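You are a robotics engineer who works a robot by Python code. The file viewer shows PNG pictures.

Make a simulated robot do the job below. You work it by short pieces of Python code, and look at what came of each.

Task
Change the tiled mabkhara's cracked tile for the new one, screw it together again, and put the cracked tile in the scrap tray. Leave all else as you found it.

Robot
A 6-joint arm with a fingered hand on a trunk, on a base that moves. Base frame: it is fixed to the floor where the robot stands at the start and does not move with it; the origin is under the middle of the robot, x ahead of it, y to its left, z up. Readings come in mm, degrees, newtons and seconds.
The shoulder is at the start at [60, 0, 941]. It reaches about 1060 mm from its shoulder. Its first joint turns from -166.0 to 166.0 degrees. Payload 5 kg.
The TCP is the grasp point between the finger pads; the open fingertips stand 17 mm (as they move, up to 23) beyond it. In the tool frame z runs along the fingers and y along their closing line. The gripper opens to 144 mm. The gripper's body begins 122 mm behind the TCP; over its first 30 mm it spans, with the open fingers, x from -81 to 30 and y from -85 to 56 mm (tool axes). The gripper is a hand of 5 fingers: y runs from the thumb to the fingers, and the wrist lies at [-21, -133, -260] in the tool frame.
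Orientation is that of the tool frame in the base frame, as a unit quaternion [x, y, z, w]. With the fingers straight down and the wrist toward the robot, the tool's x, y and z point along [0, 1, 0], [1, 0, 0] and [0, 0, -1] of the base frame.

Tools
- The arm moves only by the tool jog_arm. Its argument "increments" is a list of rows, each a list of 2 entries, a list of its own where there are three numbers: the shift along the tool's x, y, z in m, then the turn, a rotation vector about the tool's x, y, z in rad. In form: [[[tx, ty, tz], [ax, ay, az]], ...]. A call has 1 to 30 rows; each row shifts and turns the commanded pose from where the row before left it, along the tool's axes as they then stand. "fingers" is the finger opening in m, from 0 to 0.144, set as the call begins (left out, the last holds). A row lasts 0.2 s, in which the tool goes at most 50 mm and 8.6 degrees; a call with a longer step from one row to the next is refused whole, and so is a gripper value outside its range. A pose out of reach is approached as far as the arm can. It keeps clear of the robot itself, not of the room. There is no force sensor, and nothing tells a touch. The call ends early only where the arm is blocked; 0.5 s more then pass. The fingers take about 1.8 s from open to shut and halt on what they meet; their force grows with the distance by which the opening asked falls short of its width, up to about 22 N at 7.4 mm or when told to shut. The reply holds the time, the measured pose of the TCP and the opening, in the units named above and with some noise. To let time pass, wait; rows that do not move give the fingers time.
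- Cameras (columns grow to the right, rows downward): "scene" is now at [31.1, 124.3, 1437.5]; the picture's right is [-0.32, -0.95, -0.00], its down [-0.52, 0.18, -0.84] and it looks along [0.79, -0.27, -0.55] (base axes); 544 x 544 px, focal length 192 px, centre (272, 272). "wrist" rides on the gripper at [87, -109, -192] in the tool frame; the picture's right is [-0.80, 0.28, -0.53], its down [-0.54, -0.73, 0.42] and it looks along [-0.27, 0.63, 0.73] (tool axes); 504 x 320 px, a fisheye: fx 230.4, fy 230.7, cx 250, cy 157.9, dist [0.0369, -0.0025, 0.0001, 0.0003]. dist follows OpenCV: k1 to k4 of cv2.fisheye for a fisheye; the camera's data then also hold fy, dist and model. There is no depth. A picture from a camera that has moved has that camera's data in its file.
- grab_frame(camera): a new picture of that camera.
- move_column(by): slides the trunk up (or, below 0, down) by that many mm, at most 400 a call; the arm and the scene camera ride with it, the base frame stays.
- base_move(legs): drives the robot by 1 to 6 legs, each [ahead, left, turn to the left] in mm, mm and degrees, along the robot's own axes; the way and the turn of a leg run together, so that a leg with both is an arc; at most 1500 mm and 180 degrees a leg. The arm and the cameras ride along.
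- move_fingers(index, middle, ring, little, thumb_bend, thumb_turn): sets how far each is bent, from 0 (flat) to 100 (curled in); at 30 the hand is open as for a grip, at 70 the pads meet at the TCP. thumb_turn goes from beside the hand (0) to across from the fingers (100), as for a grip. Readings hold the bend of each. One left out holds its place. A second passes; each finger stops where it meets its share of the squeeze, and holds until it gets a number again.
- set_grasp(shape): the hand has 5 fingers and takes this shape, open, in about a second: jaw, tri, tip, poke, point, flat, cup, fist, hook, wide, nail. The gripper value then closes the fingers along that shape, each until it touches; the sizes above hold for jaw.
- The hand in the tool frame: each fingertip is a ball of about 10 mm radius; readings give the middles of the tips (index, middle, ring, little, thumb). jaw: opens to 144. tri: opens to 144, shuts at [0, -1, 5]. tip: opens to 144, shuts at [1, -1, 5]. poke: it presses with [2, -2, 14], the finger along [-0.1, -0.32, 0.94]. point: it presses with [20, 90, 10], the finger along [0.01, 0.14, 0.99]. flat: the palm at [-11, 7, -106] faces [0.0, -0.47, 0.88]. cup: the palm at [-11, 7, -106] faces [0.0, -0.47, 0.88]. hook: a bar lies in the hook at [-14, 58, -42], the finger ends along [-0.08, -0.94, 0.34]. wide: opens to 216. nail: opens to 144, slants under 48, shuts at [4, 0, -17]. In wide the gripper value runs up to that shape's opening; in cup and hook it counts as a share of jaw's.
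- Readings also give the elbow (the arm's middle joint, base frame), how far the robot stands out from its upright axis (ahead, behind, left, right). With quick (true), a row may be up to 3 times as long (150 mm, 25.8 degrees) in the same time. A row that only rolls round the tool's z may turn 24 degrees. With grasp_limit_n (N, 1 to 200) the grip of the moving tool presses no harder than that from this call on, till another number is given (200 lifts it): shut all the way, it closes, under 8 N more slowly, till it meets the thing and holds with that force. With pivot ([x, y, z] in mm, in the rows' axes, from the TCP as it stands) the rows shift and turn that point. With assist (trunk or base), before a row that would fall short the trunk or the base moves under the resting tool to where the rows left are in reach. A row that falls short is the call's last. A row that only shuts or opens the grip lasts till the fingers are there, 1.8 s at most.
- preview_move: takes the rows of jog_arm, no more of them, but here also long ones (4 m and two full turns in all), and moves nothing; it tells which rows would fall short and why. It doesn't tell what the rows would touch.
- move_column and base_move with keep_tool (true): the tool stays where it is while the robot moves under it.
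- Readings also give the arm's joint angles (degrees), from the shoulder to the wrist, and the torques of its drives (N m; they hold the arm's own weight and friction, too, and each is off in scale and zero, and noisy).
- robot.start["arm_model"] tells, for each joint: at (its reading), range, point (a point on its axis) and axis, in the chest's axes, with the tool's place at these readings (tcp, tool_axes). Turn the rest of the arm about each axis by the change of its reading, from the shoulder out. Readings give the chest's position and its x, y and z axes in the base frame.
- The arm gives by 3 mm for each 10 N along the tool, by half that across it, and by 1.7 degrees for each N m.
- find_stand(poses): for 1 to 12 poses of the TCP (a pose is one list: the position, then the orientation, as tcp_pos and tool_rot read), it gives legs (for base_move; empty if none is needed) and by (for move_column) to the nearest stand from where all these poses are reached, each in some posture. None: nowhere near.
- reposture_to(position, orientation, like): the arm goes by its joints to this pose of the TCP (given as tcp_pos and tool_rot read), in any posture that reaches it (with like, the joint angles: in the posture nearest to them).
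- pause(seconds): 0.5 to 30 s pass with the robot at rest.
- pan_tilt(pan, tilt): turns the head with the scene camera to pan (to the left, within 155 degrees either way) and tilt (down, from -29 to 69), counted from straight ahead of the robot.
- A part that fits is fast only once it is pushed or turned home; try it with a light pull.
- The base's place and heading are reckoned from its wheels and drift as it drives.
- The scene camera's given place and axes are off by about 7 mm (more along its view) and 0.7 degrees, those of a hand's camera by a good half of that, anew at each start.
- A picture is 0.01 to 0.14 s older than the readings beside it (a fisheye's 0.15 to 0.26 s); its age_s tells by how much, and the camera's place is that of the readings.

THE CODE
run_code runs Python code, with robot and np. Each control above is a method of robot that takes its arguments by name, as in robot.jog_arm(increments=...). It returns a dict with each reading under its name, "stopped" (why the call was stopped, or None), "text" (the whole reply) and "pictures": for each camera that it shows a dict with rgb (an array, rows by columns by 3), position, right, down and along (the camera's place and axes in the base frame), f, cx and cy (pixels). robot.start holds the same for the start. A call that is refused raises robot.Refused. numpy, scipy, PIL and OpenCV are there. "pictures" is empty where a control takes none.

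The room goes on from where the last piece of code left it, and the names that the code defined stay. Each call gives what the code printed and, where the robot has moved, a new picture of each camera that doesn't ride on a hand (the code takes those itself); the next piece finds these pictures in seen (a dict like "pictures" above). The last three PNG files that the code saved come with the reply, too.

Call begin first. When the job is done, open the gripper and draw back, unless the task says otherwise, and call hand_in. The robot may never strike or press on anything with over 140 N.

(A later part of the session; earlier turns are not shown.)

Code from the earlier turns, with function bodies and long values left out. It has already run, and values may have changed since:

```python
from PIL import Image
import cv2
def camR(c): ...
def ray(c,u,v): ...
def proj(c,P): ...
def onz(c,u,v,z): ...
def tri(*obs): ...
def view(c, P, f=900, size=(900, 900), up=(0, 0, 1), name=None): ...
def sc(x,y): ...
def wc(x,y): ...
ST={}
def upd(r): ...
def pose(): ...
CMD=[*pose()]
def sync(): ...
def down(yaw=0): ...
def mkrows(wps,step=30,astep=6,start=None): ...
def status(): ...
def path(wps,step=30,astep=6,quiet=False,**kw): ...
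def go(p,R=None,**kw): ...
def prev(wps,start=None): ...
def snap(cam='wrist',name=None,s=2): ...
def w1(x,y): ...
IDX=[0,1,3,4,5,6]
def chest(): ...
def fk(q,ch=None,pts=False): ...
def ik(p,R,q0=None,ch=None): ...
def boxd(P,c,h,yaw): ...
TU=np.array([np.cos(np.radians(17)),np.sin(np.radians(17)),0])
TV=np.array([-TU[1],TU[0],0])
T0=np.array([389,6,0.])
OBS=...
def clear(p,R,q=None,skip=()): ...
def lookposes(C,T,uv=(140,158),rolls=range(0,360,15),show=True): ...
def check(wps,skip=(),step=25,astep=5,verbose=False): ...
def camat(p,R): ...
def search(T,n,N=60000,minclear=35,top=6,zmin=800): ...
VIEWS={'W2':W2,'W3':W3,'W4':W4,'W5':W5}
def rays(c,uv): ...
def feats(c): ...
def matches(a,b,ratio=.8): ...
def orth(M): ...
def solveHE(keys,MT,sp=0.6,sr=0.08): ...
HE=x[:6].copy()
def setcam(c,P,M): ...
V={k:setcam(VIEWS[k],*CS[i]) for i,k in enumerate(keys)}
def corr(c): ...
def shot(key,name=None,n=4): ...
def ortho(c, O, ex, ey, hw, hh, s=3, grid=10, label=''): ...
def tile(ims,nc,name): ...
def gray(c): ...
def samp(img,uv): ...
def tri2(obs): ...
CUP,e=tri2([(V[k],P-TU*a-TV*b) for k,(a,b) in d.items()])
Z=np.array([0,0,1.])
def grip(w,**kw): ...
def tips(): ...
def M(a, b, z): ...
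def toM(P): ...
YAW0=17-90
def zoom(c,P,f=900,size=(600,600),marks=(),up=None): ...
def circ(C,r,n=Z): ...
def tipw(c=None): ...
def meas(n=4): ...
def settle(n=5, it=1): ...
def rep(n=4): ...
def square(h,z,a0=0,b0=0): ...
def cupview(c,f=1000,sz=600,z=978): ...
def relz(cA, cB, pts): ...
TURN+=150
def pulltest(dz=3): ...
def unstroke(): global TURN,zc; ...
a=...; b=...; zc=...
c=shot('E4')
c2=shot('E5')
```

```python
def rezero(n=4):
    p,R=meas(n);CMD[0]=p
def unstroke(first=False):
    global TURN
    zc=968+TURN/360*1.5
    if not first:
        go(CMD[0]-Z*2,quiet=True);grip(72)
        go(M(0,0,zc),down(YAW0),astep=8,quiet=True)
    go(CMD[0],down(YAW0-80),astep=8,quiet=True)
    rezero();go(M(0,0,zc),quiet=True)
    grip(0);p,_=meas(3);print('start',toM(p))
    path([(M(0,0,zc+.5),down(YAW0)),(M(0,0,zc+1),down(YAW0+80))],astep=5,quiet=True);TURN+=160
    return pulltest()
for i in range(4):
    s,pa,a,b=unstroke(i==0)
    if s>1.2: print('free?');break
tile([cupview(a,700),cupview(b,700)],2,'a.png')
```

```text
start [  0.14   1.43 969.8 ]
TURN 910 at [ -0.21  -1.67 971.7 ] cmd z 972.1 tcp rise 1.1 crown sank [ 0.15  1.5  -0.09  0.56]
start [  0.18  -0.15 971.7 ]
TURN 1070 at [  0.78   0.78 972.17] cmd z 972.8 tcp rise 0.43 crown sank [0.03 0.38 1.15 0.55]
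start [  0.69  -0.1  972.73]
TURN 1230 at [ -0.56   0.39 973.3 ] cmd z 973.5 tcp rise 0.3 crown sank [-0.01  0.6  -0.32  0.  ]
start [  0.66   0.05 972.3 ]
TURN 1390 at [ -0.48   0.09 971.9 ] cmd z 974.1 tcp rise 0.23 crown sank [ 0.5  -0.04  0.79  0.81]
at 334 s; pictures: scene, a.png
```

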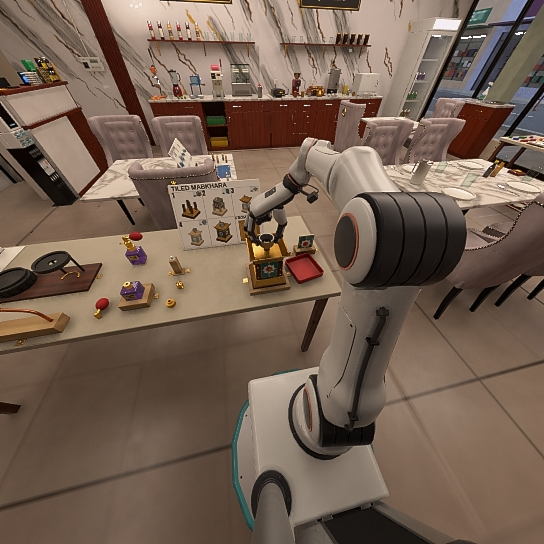

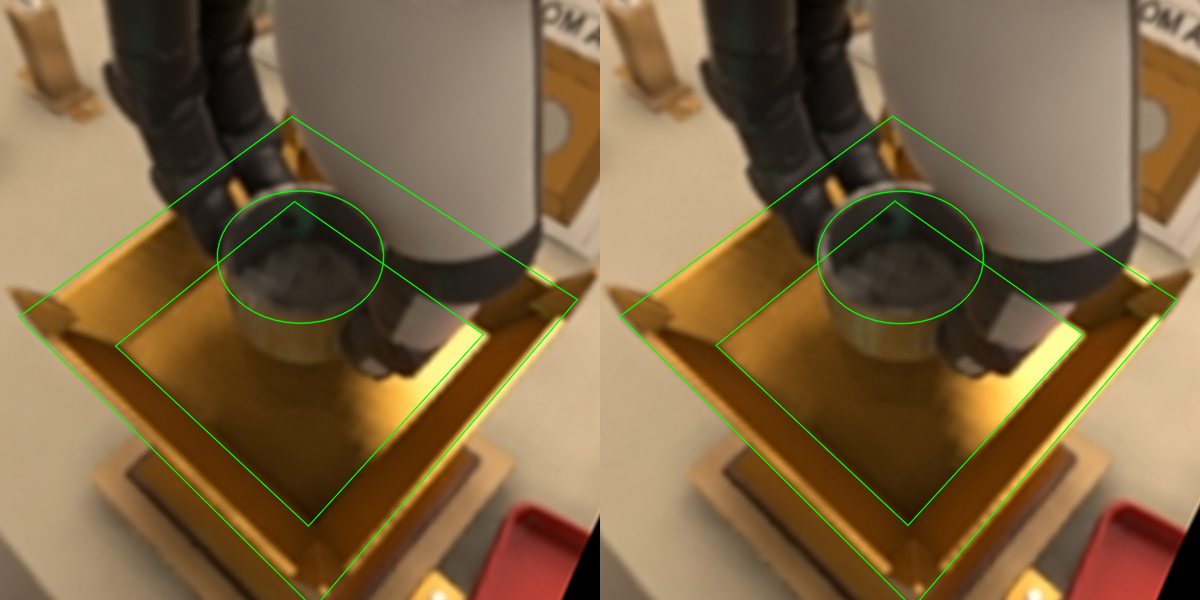

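```python
go(CMD[0]-Z*2,quiet=True);grip(72);rezero()
for dz in (3,3,-3,-3):
    go(CMD[0]+Z*dz,quiet=True);rep(4)
go(M(0,0,1030),down(YAW0+60),quiet=True)
go(M(0,0,1030),down(YAW0),quiet=True)
go(M(110,-110,1020),down(YAW0),quiet=True);c=shot('F0')
n=c['position']-CUP;n[2]=0;n/=np.linalg.norm(n)
Image.fromarray(ortho(c,M(0,0,950),np.cross(Z,n),Z,60,60,7)).save('a.png')
c0=V['C2'];n=c0['position']-CUP;n[2]=0;n/=np.linalg.norm(n)
Image.fromarray(ortho(c0,M(0,0,950),np.cross(Z,n),Z,60,60,7)).save('b.png')
print(toM(c['position']),toM(c0['position']))
```

```text
M [  1.72   0.77 976.5 ] err(a,b,z) [-0.51  0.47 -0.07] rot [-0.16 -0.01  0.22] w 72.3 tips [[13.1, 46.2, 4.9], [-11.6, 45.8, 5.0], [-0.2, -47.8, 4.2]] tq [-1.42, -24.09, 1.93, -15.74, 2.41, 1.17, 0.08]
M [  0.85   1.35 979.52] err(a,b,z) [-1.38  1.05 -0.05] rot [-0.16 -0.01  0.22] w 72.3 tips [[13.1, 46.2, 4.9], [-11.6, 45.8, 5.0], [-0.2, -47.8, 4.2]] tq [-1.33, -23.94, 2.02, -15.93, 2.41, 1.13, 0.09]
M [  0.04   0.76 974.6 ] err(a,b,z) [-2.19  0.46 -1.97] rot [-0.16 -0.01  0.22] w 72.3 tips [[13.1, 46.2, 4.9], [-11.6, 45.8, 5.0], [-0.2, -47.8, 4.2]] tq [-1.31, -23.99, 2.03, -15.78, 2.43, 1.16, 0.09]
M [  1.6    0.71 973.2 ] err(a,b,z) [-0.63  0.4  -0.37] rot [-0.16 -0.01  0.22] w 72.3 tips [[13.1, 46.2, 4.9], [-11.6, 45.8, 5.0], [-0.2, -47.8, 4.2]] tq [-1.33, -23.84, 1.93, -15.83, 2.41, 1.14, 0.07]
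[  25.55 -220.11 1205.58] [  25.23 -200.23 1216.16]
at 355 s; pictures: scene, a.png, b.png
```

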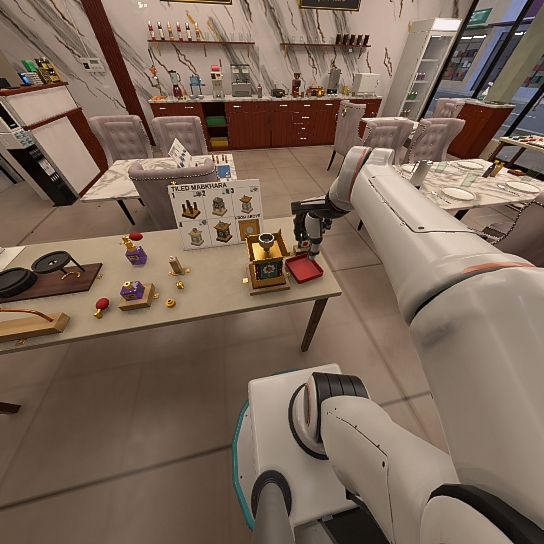

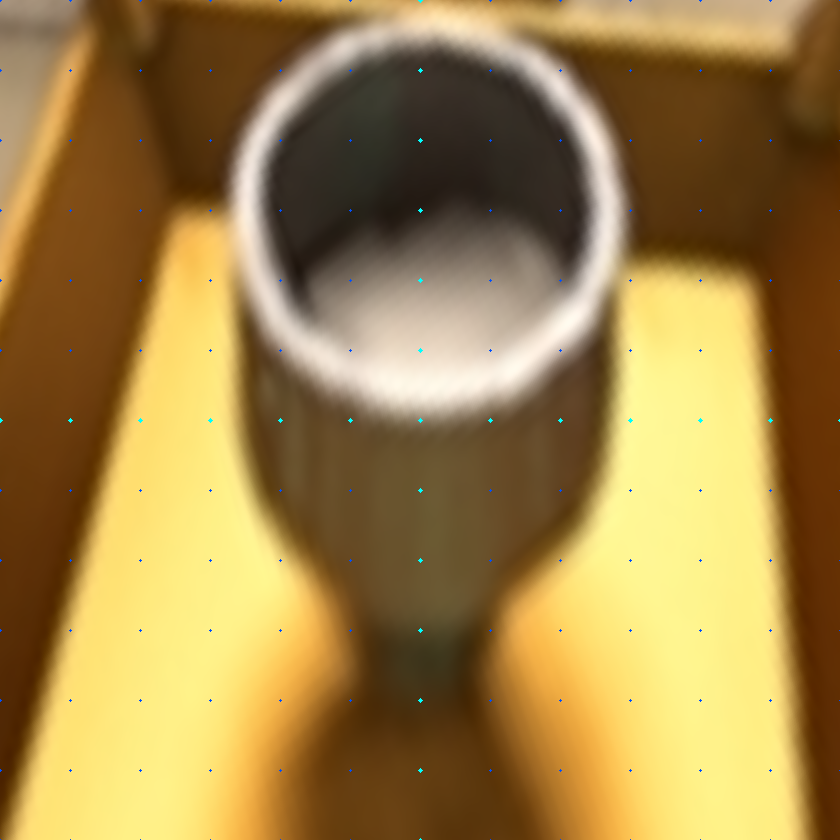

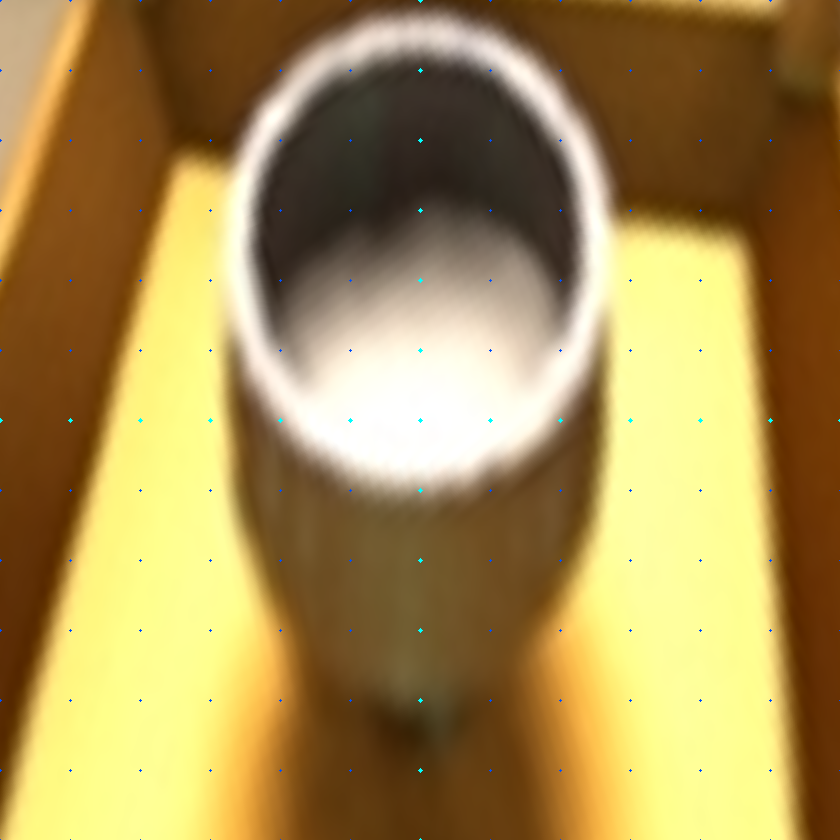

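```python
go(M(0,0,1030),down(YAW0),quiet=True);go(M(0,0,974),step=15)
for i in range(4):
    s,pa,a,b=unstroke(i==0)
    if s>1.2: print('free?');break
tile([cupview(a,700),cupview(b,700)],2,'a.png')
```

```text
t 358.0 tcp [707.5 -42.9 973.5] err [ 0.68 -1.14 -0.5 ] rot err [-0.02  0.11  0.02] w 72.3 J [-5.4, -9.6, 0.0, 113.7, -16.1, 45.4, -5.2] stop None
start [ -0.73   1.31 974.4 ]
TURN 1550 at [ -1.65   0.02 975.7 ] cmd z 974.8 tcp rise 1.9 crown sank [0.47 2.05 4.15 3.27]
free?
at 380 s; pictures: scene, a.png
```

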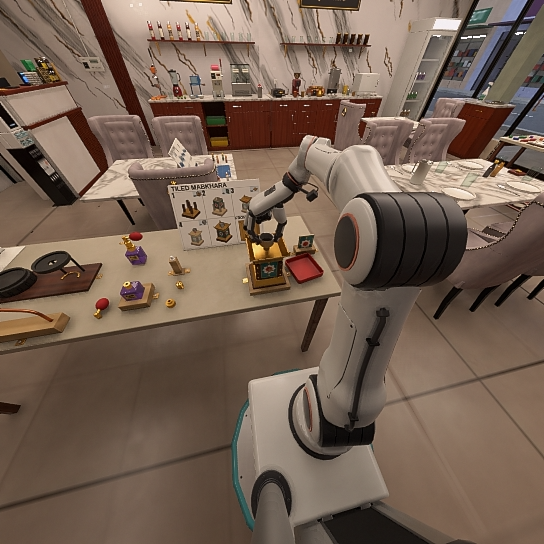

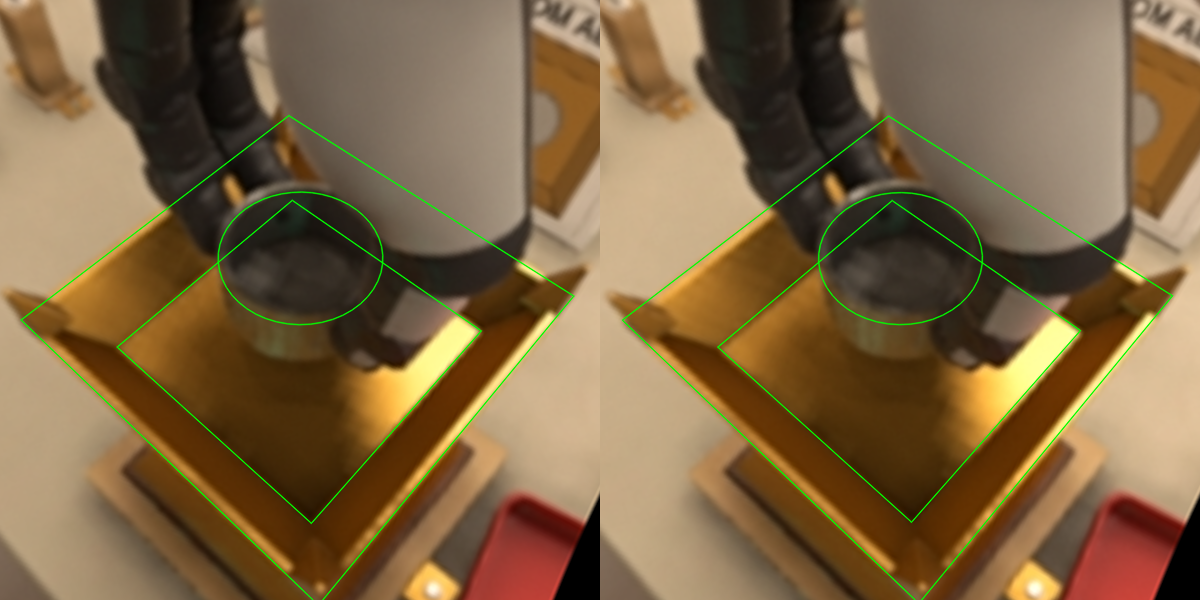

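```python
FREEPOSE=(CMD[0]-Z*3,CMD[1]); CUPHELD=V['pa']
for dz in (4,6):
    a=shot('pa');go(CMD[0]+Z*dz,step=3,quiet=True);b=shot('pb');rep(1)
    print(relz(a,b,[M(-51,51,922),M(-75,75,955),M(-75,-75,955),M(75,75,955)]))
tile([cupview(CUPHELD,700),cupview(b,700)],2,'a.png')
```

```text
M [ -0.78  -0.24 982.1 ] err(a,b,z) [-0.78 -0.24  0.31] rot [-0.17  0.15  0.13] w 42.9 tips [[11.6, 29.9, 5.5], [-12.3, 31.8, 5.2], [-0.3, -32.6, 3.8]] tq [-1.2, -24.48, 1.95, -16.13, 2.49, 1.22, 0.1]
[-0.09  2.58  4.47  5.12]
M [ -1.05   0.26 988.9 ] err(a,b,z) [-1.05  0.26  1.11] rot [-0.17  0.15  0.13] w 42.9 tips [[11.6, 29.9, 5.5], [-12.3, 31.8, 5.2], [-0.3, -32.6, 3.8]] tq [-1.17, -24.21, 1.87, -16.21, 2.49, 1.22, 0.08]
[-0.12  2.55  7.24  6.69]
at 385 s; pictures: scene, a.png
```

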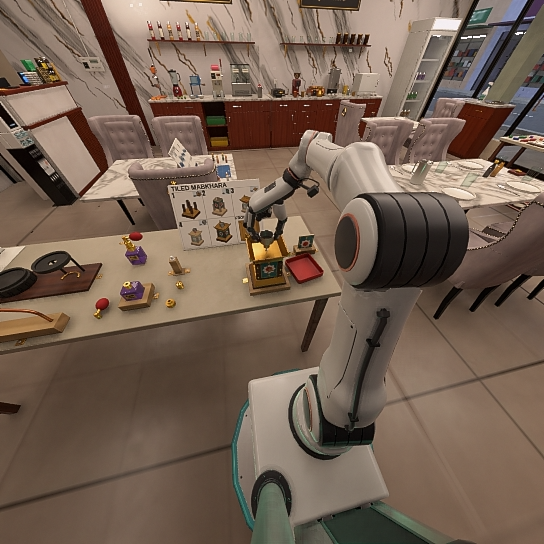

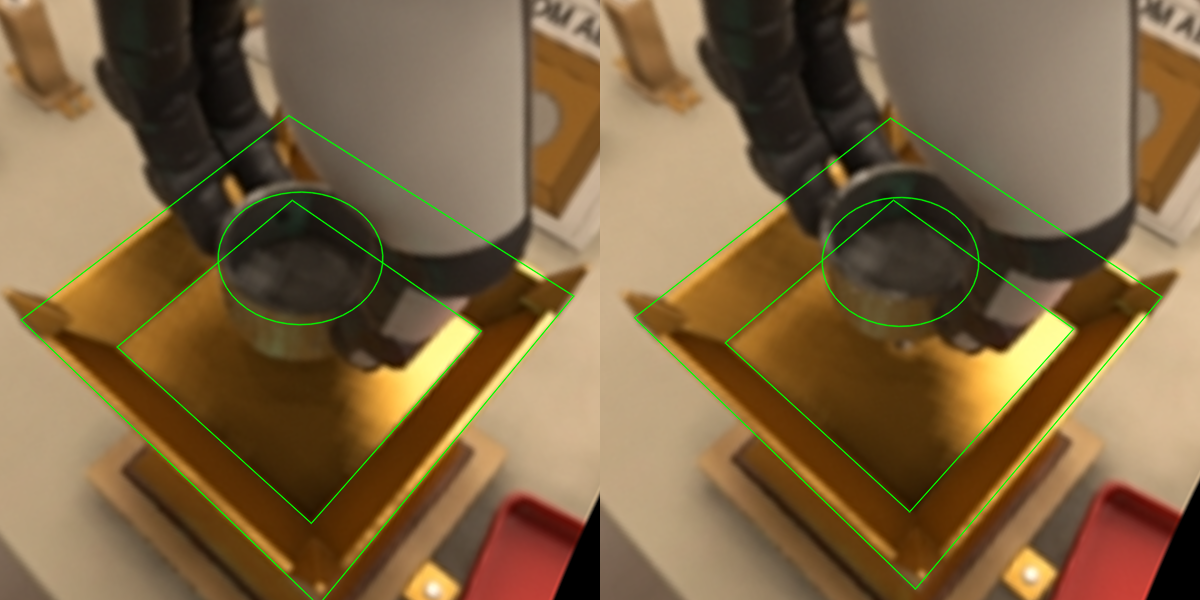

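```python
go(M(0,0,1015),step=8,quiet=True);c1=shot('G0')
go(M(0,0,1050),step=15,quiet=True)
go(M(60,-40,1050),down(YAW0),astep=5,step=15,quiet=True);c2=shot('G1')
S3=snap('scene')
tile([zoom(c1,M(0,0,930),1400,(700,700),[M(0,0,922)]),zoom(c2,M(0,0,930),1800,(700,700),[M(0,0,922)])],2,'a.png')
Image.fromarray(zoom(S3,CMD[0],2000,(800,800))).save('b.png');rep(1);
```

```text
M [  60.3   -40.56 1051.  ] err(a,b,z) [ 0.3  -0.56  1.  ] rot [-0.15  0.21  0.02] w 41.9 tips [[11.6, 29.9, 5.5], [-12.9, 30.8, 4.9], [0.1, -34.1, 4.4]] tq [-1.28, -13.9, 2.01, -18.6, 0.41, -1.96, 0.09]
at 392 s; pictures: scene, a.png, b.png
```

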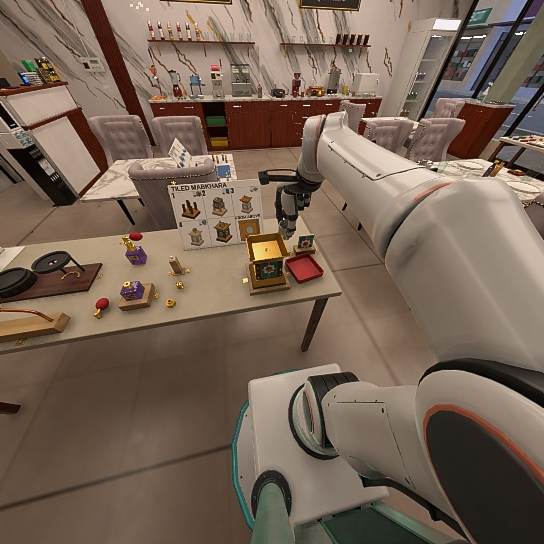

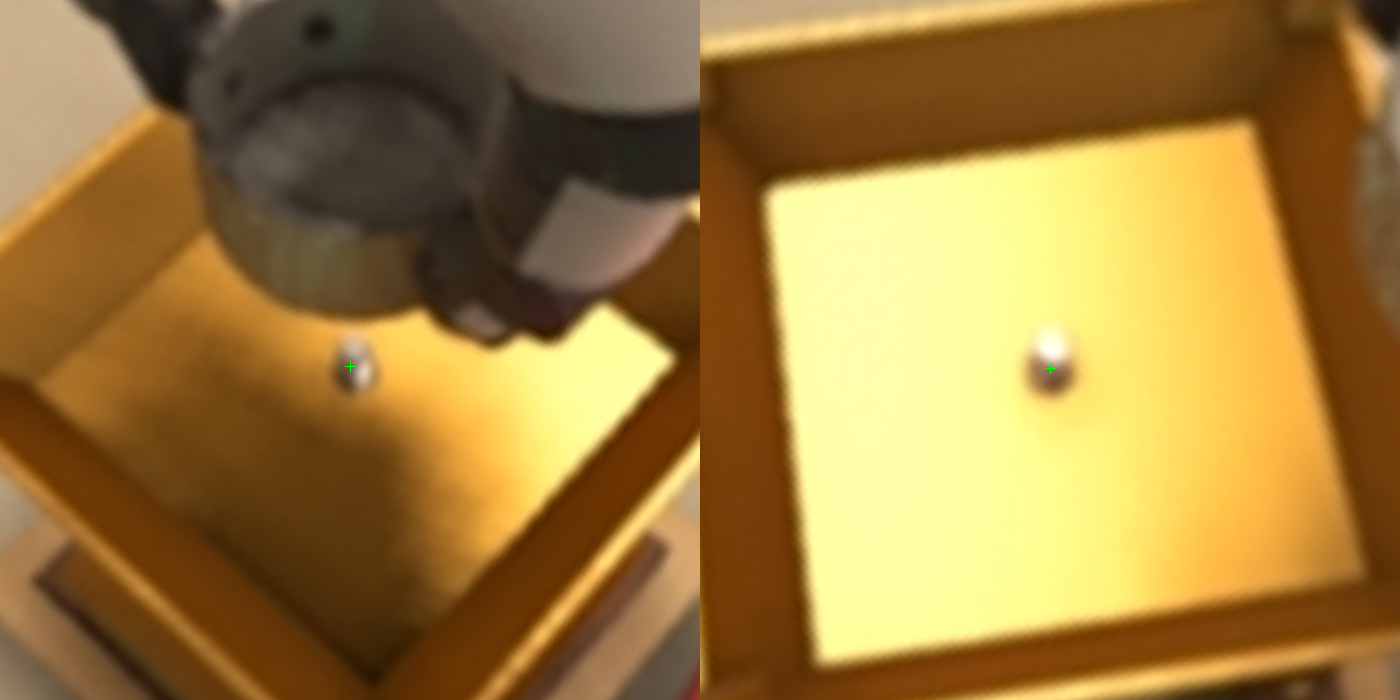

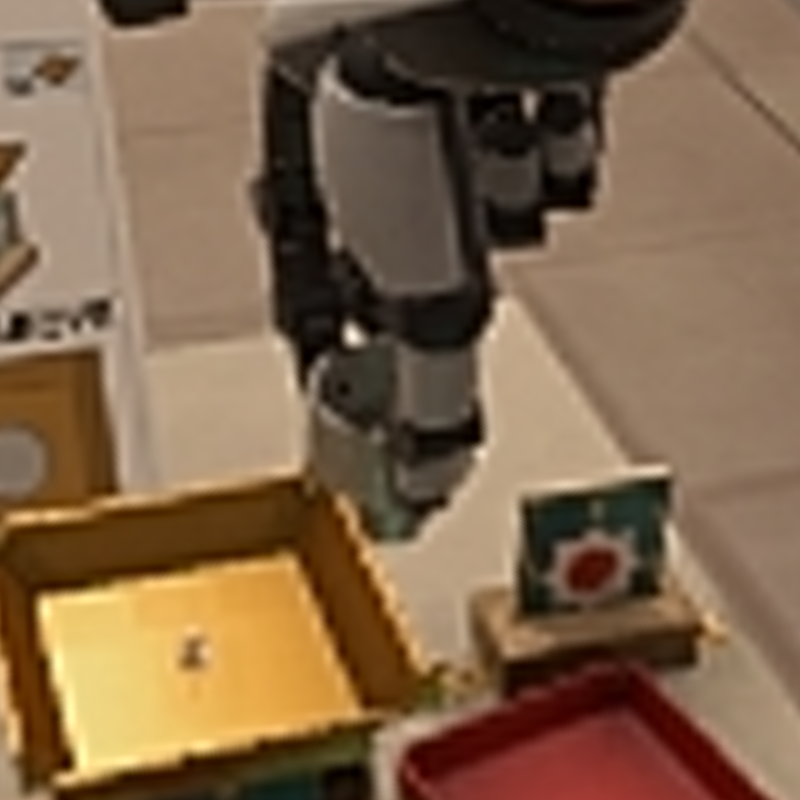

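```python
OBS['tile']=(M(214,132,805),(55,25,55),17);OBS['tray']=(M(178,15,765),(72,72,15),28)
def jac(q=None):
    q=np.array(ST['joint angles'] if q is None else q,float);p0,R0=fk(q);J=[]
    for i in IDX:
        d=q.copy();d[i]+=.01;p,R=fk(d);h=np.radians(.01)
        J.append(np.r_[(p-p0)/1000/h,cv2.Rodrigues(R@R0.T)[0].ravel()/h])
    return np.array(J).T
def tq(n=3):
    t=[]
    for _ in range(n): upd(robot.pause(seconds=.5));t.append(ST['joint torques'])
    return np.mean(t,0)[IDX]
def force(t,t0):
    # external force on the TCP in (a,b,z), N
    J=jac();F=np.linalg.lstsq(J[:3].T,-(t-t0),rcond=None)[0]
    return np.array([-F@TU,-F@TV,F[2]])
def probe(zmin,dz=1.0,fmax=3,verbose=True):
    go(CMD[0]-Z*dz,quiet=True);t0=tq()
    while CMD[0][2]-dz>=zmin-1e-6:
        go(CMD[0]-Z*dz,quiet=True);F=force(tq(1),t0)
        if verbose: print(round(CMD[0][2],1),toM(ST['tcp_pos']),F)
        if F[2]>fmax: return True,t0
    return False,t0
CUPAB=(145,285)
wp=[(M(*CUPAB,1050),None),(M(*CUPAB,830),None)]
check(wp)
path(wp,step=25);go(M(*CUPAB,808),step=8)
print(probe(792,1.0,2.5))
c=shot('H0');Image.fromarray(zoom(c,CMD[0],900,(800,800))).save('a.png')
```

```text
unreach [ 651.48 -356.7  1050.  ] 3.8505577130993696 [  8.97  55.26   0.    11.75 -20.6   90.6  -36.23]
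worst (34, 'tile', array([ 651., -357.,  879.])) max dq 23.2 end q [  9.  44.   0.  62.  -1.  44. -27.]
t 395.7 tcp [ 652.  -350.5 1051.3] err [  0.52   6.2  221.3 ] rot err [-0.15  0.21  0.02] w 41.9 J [8.7, 51.2, 0.0, 18.2, -19.8, 87.8, -35.4] stop None
t 396.7 tcp [ 650.4 -350.6 1028.5] err [ -1.08   6.1  220.5 ] rot err [-0.03  0.23 -0.09] w 41.9 J [8.7, 45.5, 0.0, 31.5, -15.9, 78.3, -32.7] stop None
806.0 [ 142.85  279.39 1025.7 ] [-0.05  0.28 -0.02]
805.0 [ 142.94  279.36 1025.7 ] [-0.11 -0.23  0.  ]
804.0 [ 142.54  280.11 1025.  ] [0.06 0.35 0.05]
803.0 [ 142.58  279.89 1023.9 ] [-0.01  0.12 -0.18]
802.0 [ 143.13  279.3  1022.7 ] [-0.19 -1.06  0.01]
801.0 [ 143.39  280.48 1021.  ] [-0.05  0.5  -0.31]
800.0 [ 142.73  280.05 1021.2 ] [ 0.02 -0.09 -0.03]
799.0 [ 143.27  279.05 1019.2 ] [ 0.11 -0.13 -0.  ]
798.0 [ 143.45  280.67 1017.1 ] [-0.1  -0.17 -0.14]
797.0 [ 142.76  281.5  1019.1 ] [-0.29 -1.4   0.21]
796.0 [ 143.33  278.92 1016.5 ] [-0.08 -1.33  0.33]
795.0 [ 142.85  279.39 1015.5 ] [-0.01 -0.18  0.06]
794.0 [ 142.18  279.59 1014.7 ] [-0.06 -0.72 -0.07]
793.0 [ 142.01  279.75 1014.3 ] [-0.03 -1.14  0.2 ]
792.0 [ 143.65  278.93 1013.2 ] [-0.15 -0.42  0.04]
(False, array([ -1.33, -38.34, -17.8 ,   0.58,  -1.79,   0.1 ]))
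at 415 s; pictures: scene, a.png
```

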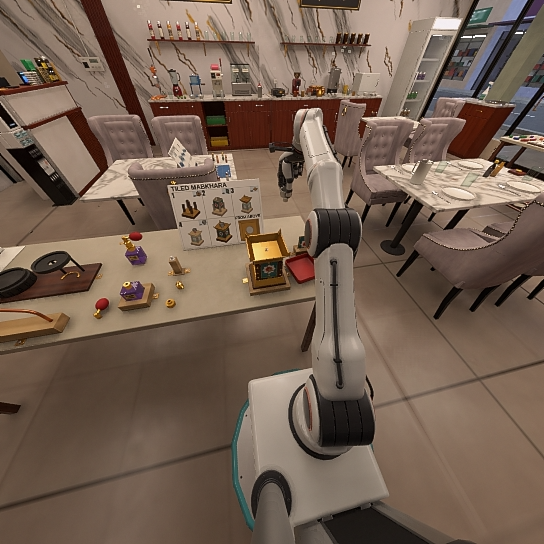

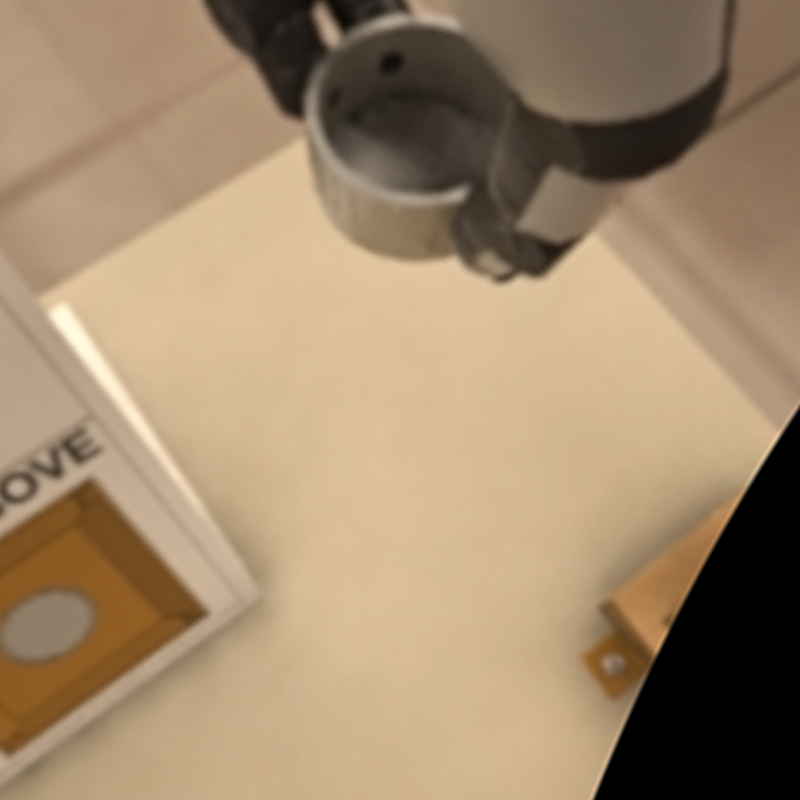

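```python
def path(wps,step=30,astep=6,quiet=False,tol=8,**kw):
    rows,p1,R1=mkrows(wps,step,astep)
    for i in range(0,len(rows),30):
        r=upd(robot.jog_arm(increments=rows[i:i+30],**kw))
        if r['stopped'] or 'short' in r['text']:
            print('STOPPED',r['text']); sync(); raise RuntimeError('stopped')
    CMD[0],CMD[1]=p1,R1
    if np.linalg.norm(pose()[0]-p1)>tol:
        status();print(r['text']);sync();raise RuntimeError('off pose')
    if not quiet: status()
    return True
sync()
go(M(*CUPAB,900),down(YAW0),step=25);go(M(*CUPAB,830),step=15);go(M(*CUPAB,808),step=8)
print(probe(792,1.0,2.5))
c=shot('H0');Image.fromarray(zoom(c,CMD[0],900,(800,800))).save('a.png')
```

```text
t 416.2 tcp [ 652.  -355.8  896.5] err [ 0.52  0.9  -3.5 ] rot err [ 0.16 -0.32  0.14] w 40.6 J [8.9, 42.2, 0.0, 55.6, -5.5, 53.7, -28.2] stop None
t 417.5 tcp [ 652.7 -357.   829.1] err [ 1.22 -0.3  -0.9 ] rot err [ 0.28 -0.31  0.02] w 40.6 J [8.9, 44.0, 0.0, 62.3, -1.0, 43.7, -27.4] stop None
t 418.3 tcp [ 652.7 -355.8  808.7] err [1.22 0.9  0.7 ] rot err [ 0.16 -0.32  0.14] w 40.6 J [9.0, 44.8, 0.0, 63.8, 0.4, 41.0, -27.5] stop None
806.0 [145.06 284.57 807.5 ] [ 0.1  -0.81  0.48]
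805.0 [145.37 284.57 807.5 ] [-0.7  -0.98  2.02]
804.0 [145.14 284.85 807.4 ] [-0.53 -1.8   3.38]
(True, array([ -1.08, -34.93, -16.01,   0.31,  -1.57,   0.03]))
at 423 s; pictures: scene, a.png
```

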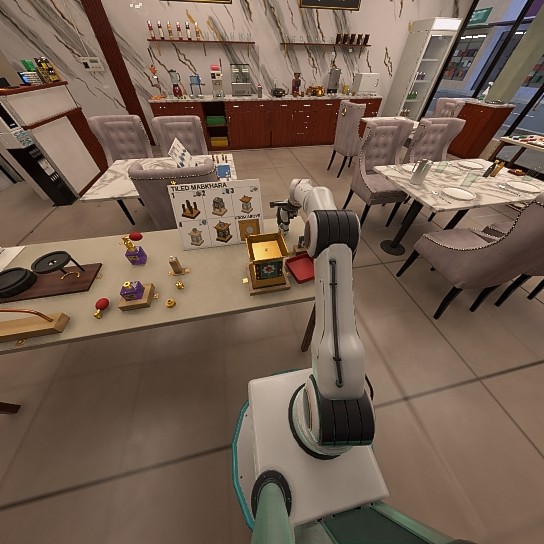

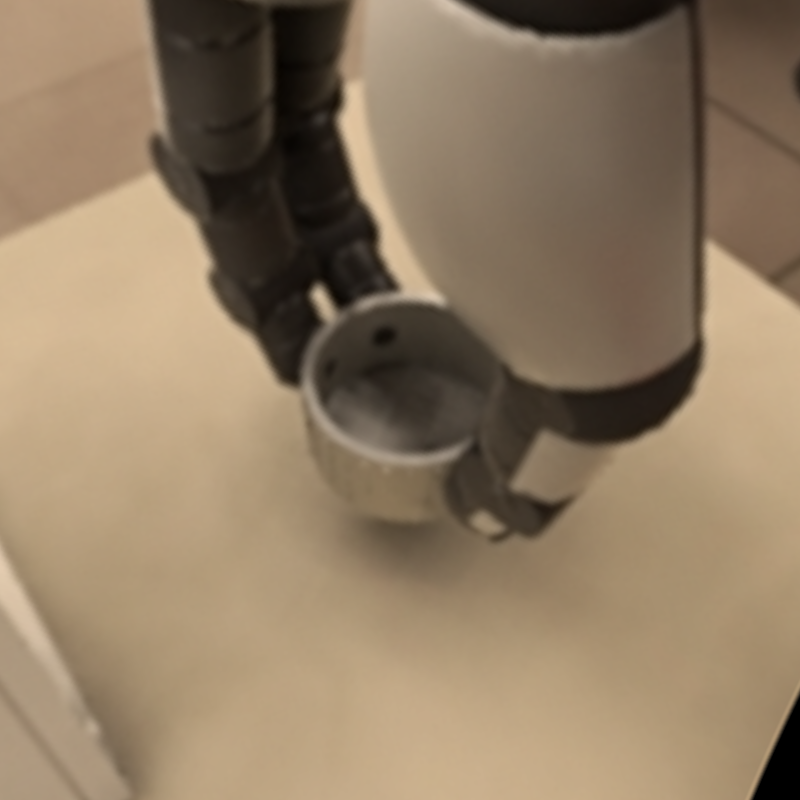

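```python
def toolcam(c):
    M_=CAMR2; return setcam(c,CAMP2,M_)
CAMP0=np.array([87.1,-108.7,-192.0])
Ms=[(c['R'].inv().as_matrix()@camR(c)) for k,c in VIEWS.items() if 'R' in c]
Ps=[c['R'].inv().apply(c['position']-c['tcp']) for k,c in VIEWS.items() if 'R' in c]
CAMP0=np.mean(Ps,0);CAMR0=orth(np.mean(Ms,0));print(CAMP0,np.std(Ps,0),len(Ps))
CAMP2=CAMP0+CAMR0@HE[:3];CAMR2=CAMR0@cv2.Rodrigues(np.radians(HE[3:]))[0]
def heldview(c,top=-9,f=1500):
    return zoom(toolcam(c),[0,0,5],f,(600,600),[circ([0,0,top],27),circ([0,0,top+28],27)[0:49]],up=(0,0,-1))
tile([heldview(V[k]) for k in ['pb','G0','G1','H0']],2,'a.png')
S4=snap('scene')
```

```text
[  87.34 -108.99 -191.6 ] [0.62 0.91 0.9 ] 23
at 423 s; pictures: a.png
```

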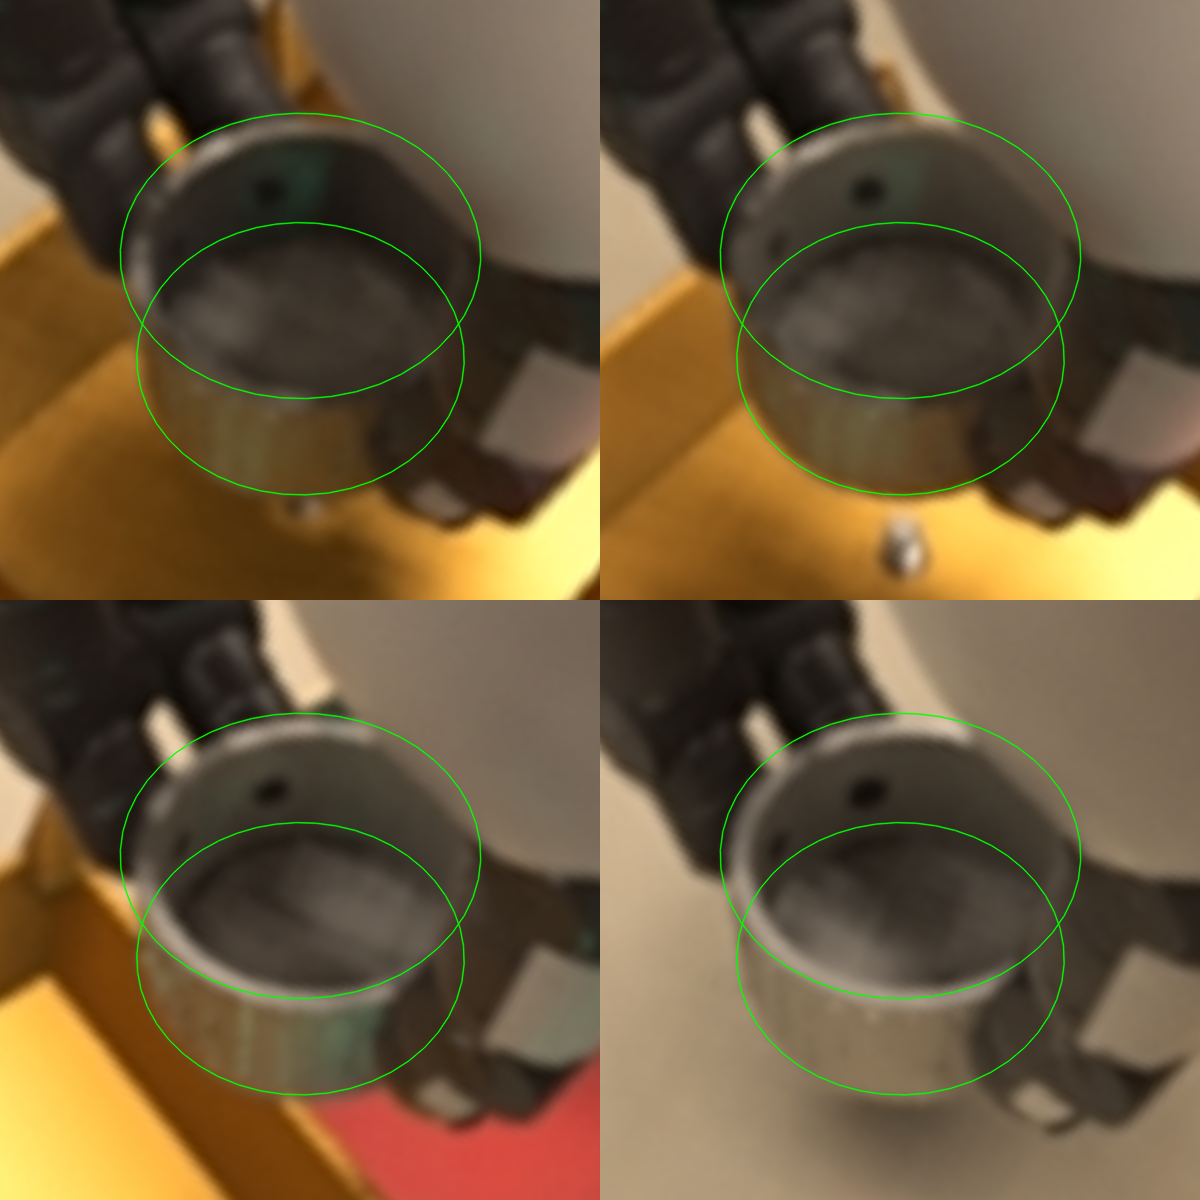

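```python
P,e=tri2([(V['D1'],M(149.6,133.6,750)),(V['D2'],M(148.4,137.2,750)),(V['D3'],M(150.8,133.2,750)),(V['C2'],M(155.2,142.8,750))]);print(toM(P),e)
tile([ortho(V[k],M(300,490,755),-TU,-TV,40,40,5,grid=10,label=k) for k in ['D0','D1','D2','D3','C5','C6']],3,'a.png')
tile([ortho(V[k],M(-98,0,755),-TU,-TV,40,40,5,grid=10,label=k) for k in ['C2','C4','C5','C6','W4','W5']],3,'b.png')
```

```text
[151.74 131.17 764.21] [0.29 1.02 1.03 1.15]
at 423 s; pictures: a.png, b.png
```

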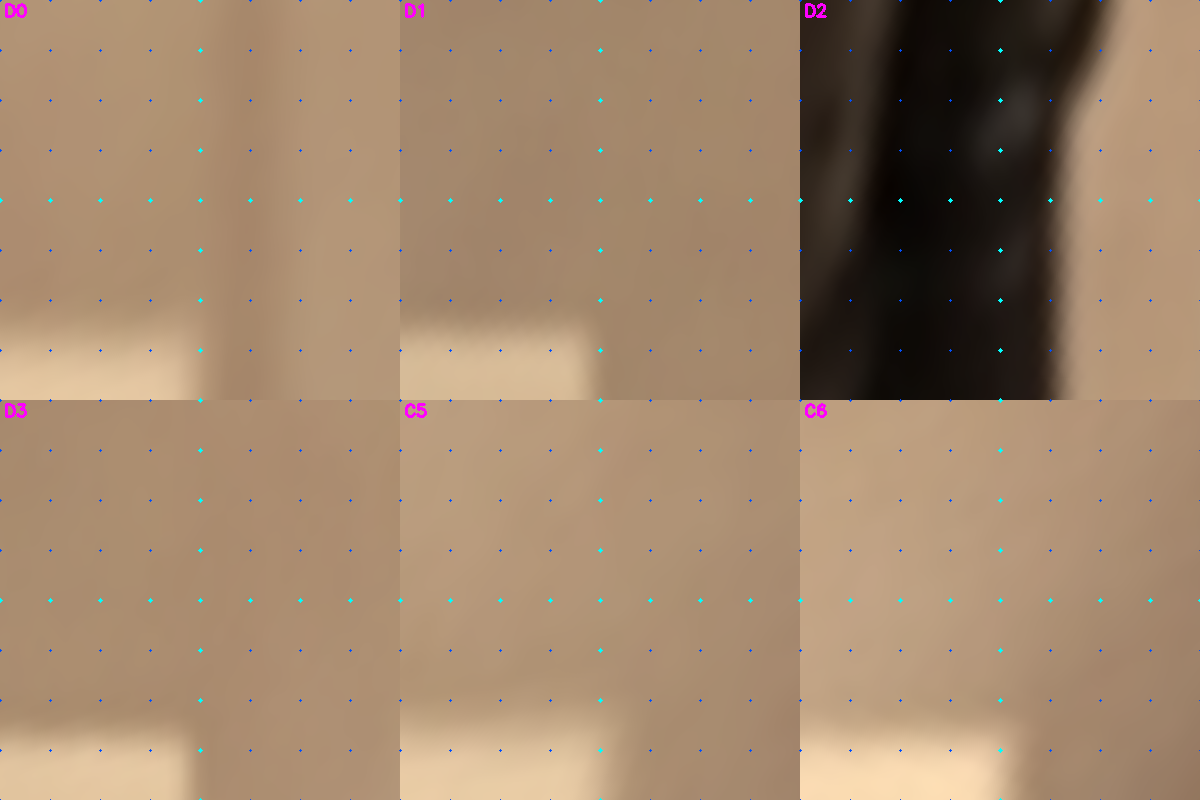

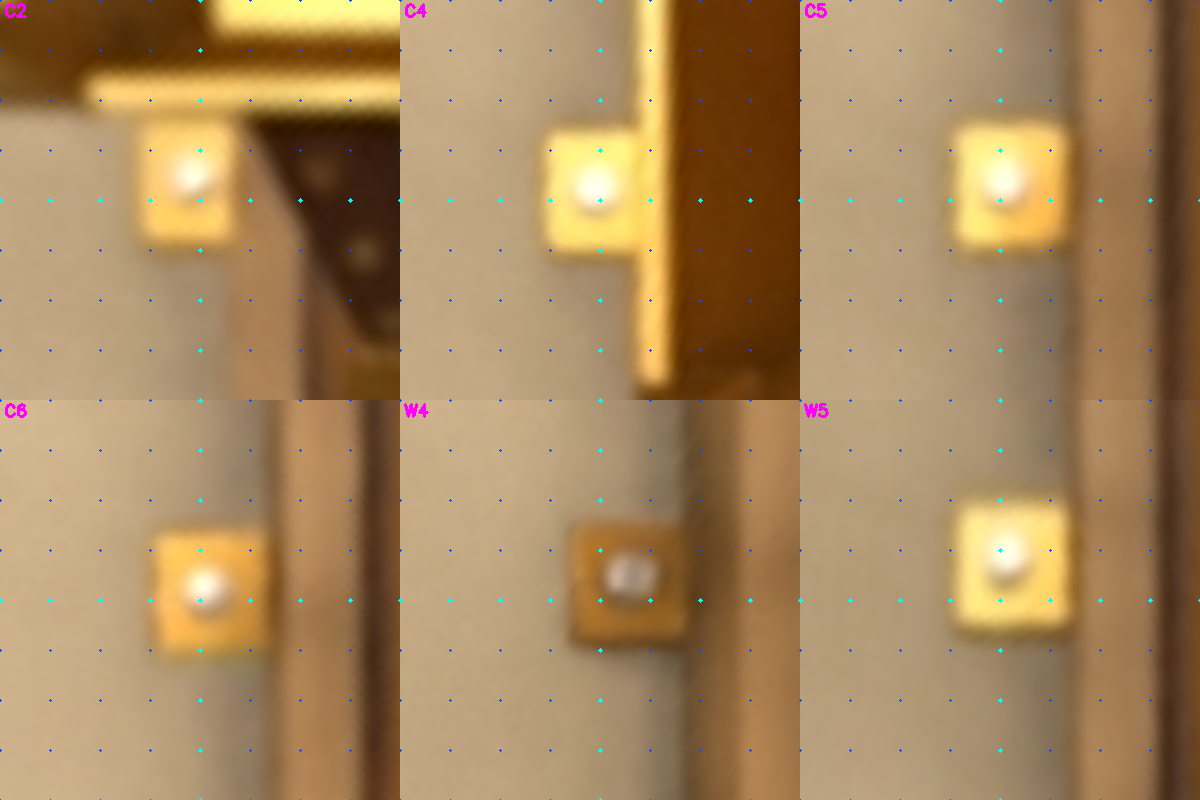

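```python
TZ=759.5
go(CMD[0]+Z*1.5,quiet=True)
grip(0,grasp_limit_n=4);upd(robot.pause(seconds=1))
grip(56);upd(robot.pause(seconds=.5));grip(76);upd(robot.pause(seconds=1))
c=shot('H1');CUPPOSE=(CMD[0].copy(),CMD[1]);rep(1)
go(CMD[0]+Z*60,step=8);c2=shot('H2')
tile([heldview(c,-7.5,1000),zoom(c2,M(*CUPAB,800),1200,(600,600),[circ(M(*CUPAB,815),27)])],2,'a.png')
```

```text
M [143.08 285.28 806.  ] err(a,b,z) [-1.92  0.28  0.5 ] rot [ 0.16 -0.32  0.14] w 72.5 tips [[11.8, 47.7, 5.8], [-11.7, 48.1, 6.8], [0.8, -49.3, 5.1]] tq [-1.36, -38.0, 1.9, -17.88, 0.57, -1.81, 0.08]
t 432.5 tcp [ 651.6 -357.6  865.8] err [ 0.12 -0.9   0.3 ] rot err [ 0.16 -0.32  0.14] w 72.7 J [9.0, 42.9, 0.0, 58.9, -3.4, 48.9, -27.8] stop None
at 433 s; pictures: scene, a.png
```

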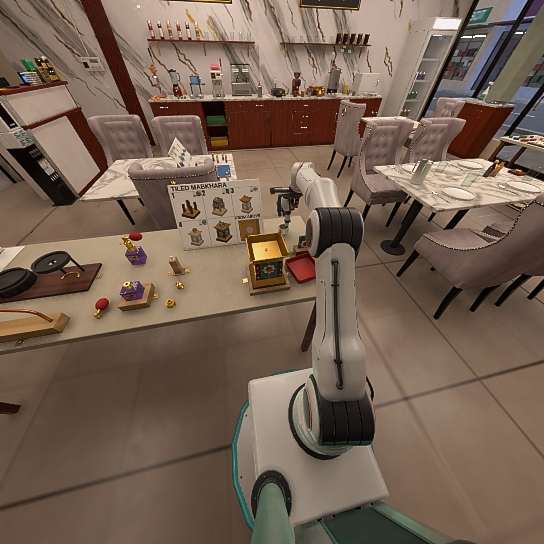

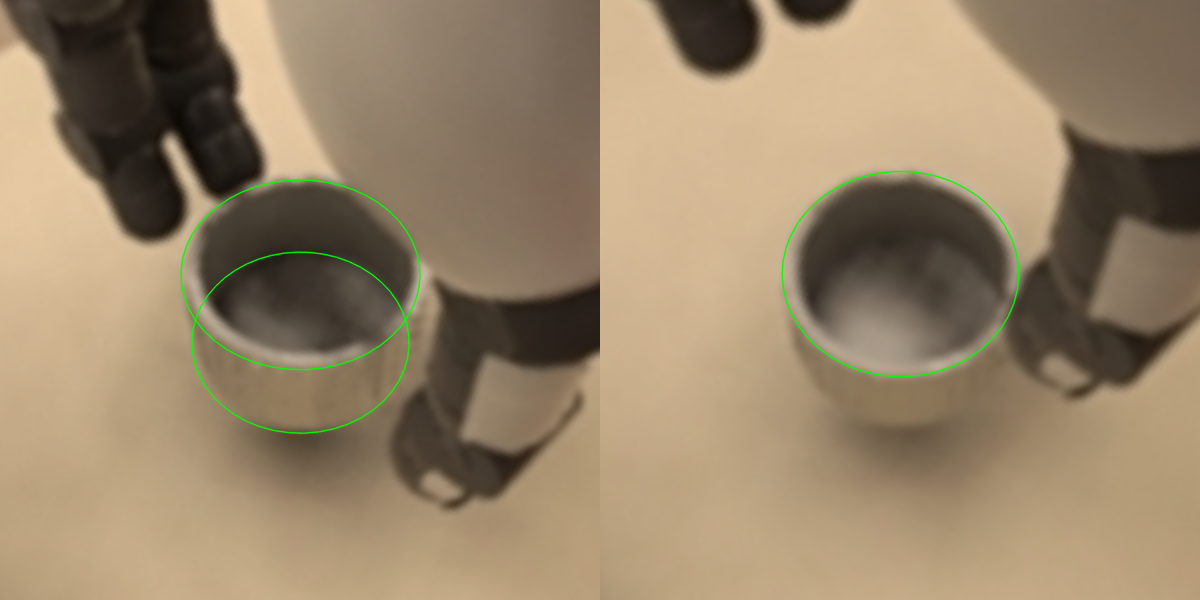

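```python
OBS['cup']=(M(*CUPAB,787),(28,28,28),17);OBS['mab']=(M(0,0,862),(82,82,103),17);OBS['table']=(T0+TU*1100-TV*315+[0,0,738],(1100,315,22),17)
go(M(145,200,980),quiet=True);go(M(90,-20,1060),quiet=True)
upd(robot.set_grasp(shape='wide'));tips()
ims=[]
for w in (190,170,150,140,130):
    grip(w,grasp_limit_n=200);upd(robot.pause(seconds=.5));tips()
    if w in (170,140): ims.append(shot('I%d'%w)['rgb'])
tile(ims,2,'a.png')
tile([ortho(V['W4'],M(-55,0,880),-TV*-1,Z,90,100,3.5,label='W4 a=-55'),ortho(V['W5'],M(0,-55,880),-TU,Z,90,100,3.5,label='W5 b=-55')],2,'b.png')
Image.fromarray(ortho(V['D2'],M(55,0,880),-TV,Z,90,100,4,label='D2 a=55')).save('c.png')
```

```text
wide 204.5 [15.0, 17.0, 17.0, 5.0, 0.0, 100.0] [[8.5, 114.9, -22.6], [-15.0, 114.7, -20.1], [-39.3, 109.3, -24.3], [-67.8, 105.1, -46.8], [0.5, -117.9, -20.8]]
wide 190.1 [21.0, 21.0, 19.0, 9.0, 0.0, 100.0] [[8.6, 105.2, -12.3], [-16.2, 104.5, -10.6], [-38.7, 105.9, -15.6], [-61.5, 101.1, -44.5], [-0.8, -107.2, -11.2]]
wide 169.7 [26.0, 25.0, 24.0, 20.0, 0.0, 99.0] [[8.3, 95.7, -4.1], [-16.3, 95.4, -1.7], [-39.1, 96.2, -7.8], [-61.2, 92.0, -35.2], [0.5, -96.2, -5.0]]
wide 148.2 [29.0, 29.0, 29.0, 27.0, 34.0, 97.0] [[8.0, 85.0, 3.0], [-16.3, 85.1, 3.5], [-39.5, 85.3, -2.2], [-60.9, 84.1, -28.8], [0.0, -85.5, 0.4]]
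wide 137.3 [31.0, 31.0, 31.0, 35.0, 32.0, 98.0] [[8.8, 78.8, 5.4], [-15.3, 80.1, 6.0], [-38.9, 80.7, -0.5], [-60.1, 74.3, -23.0], [1.1, -80.9, 2.8]]
wide 129.3 [34.0, 34.0, 34.0, 37.0, 34.0, 98.0] [[7.7, 74.8, 6.7], [-15.3, 74.4, 5.9], [-39.1, 75.8, 0.1], [-60.0, 70.4, -21.8], [-0.3, -76.5, 3.6]]
at 448 s; pictures: scene, a.png, b.png, c.png
```

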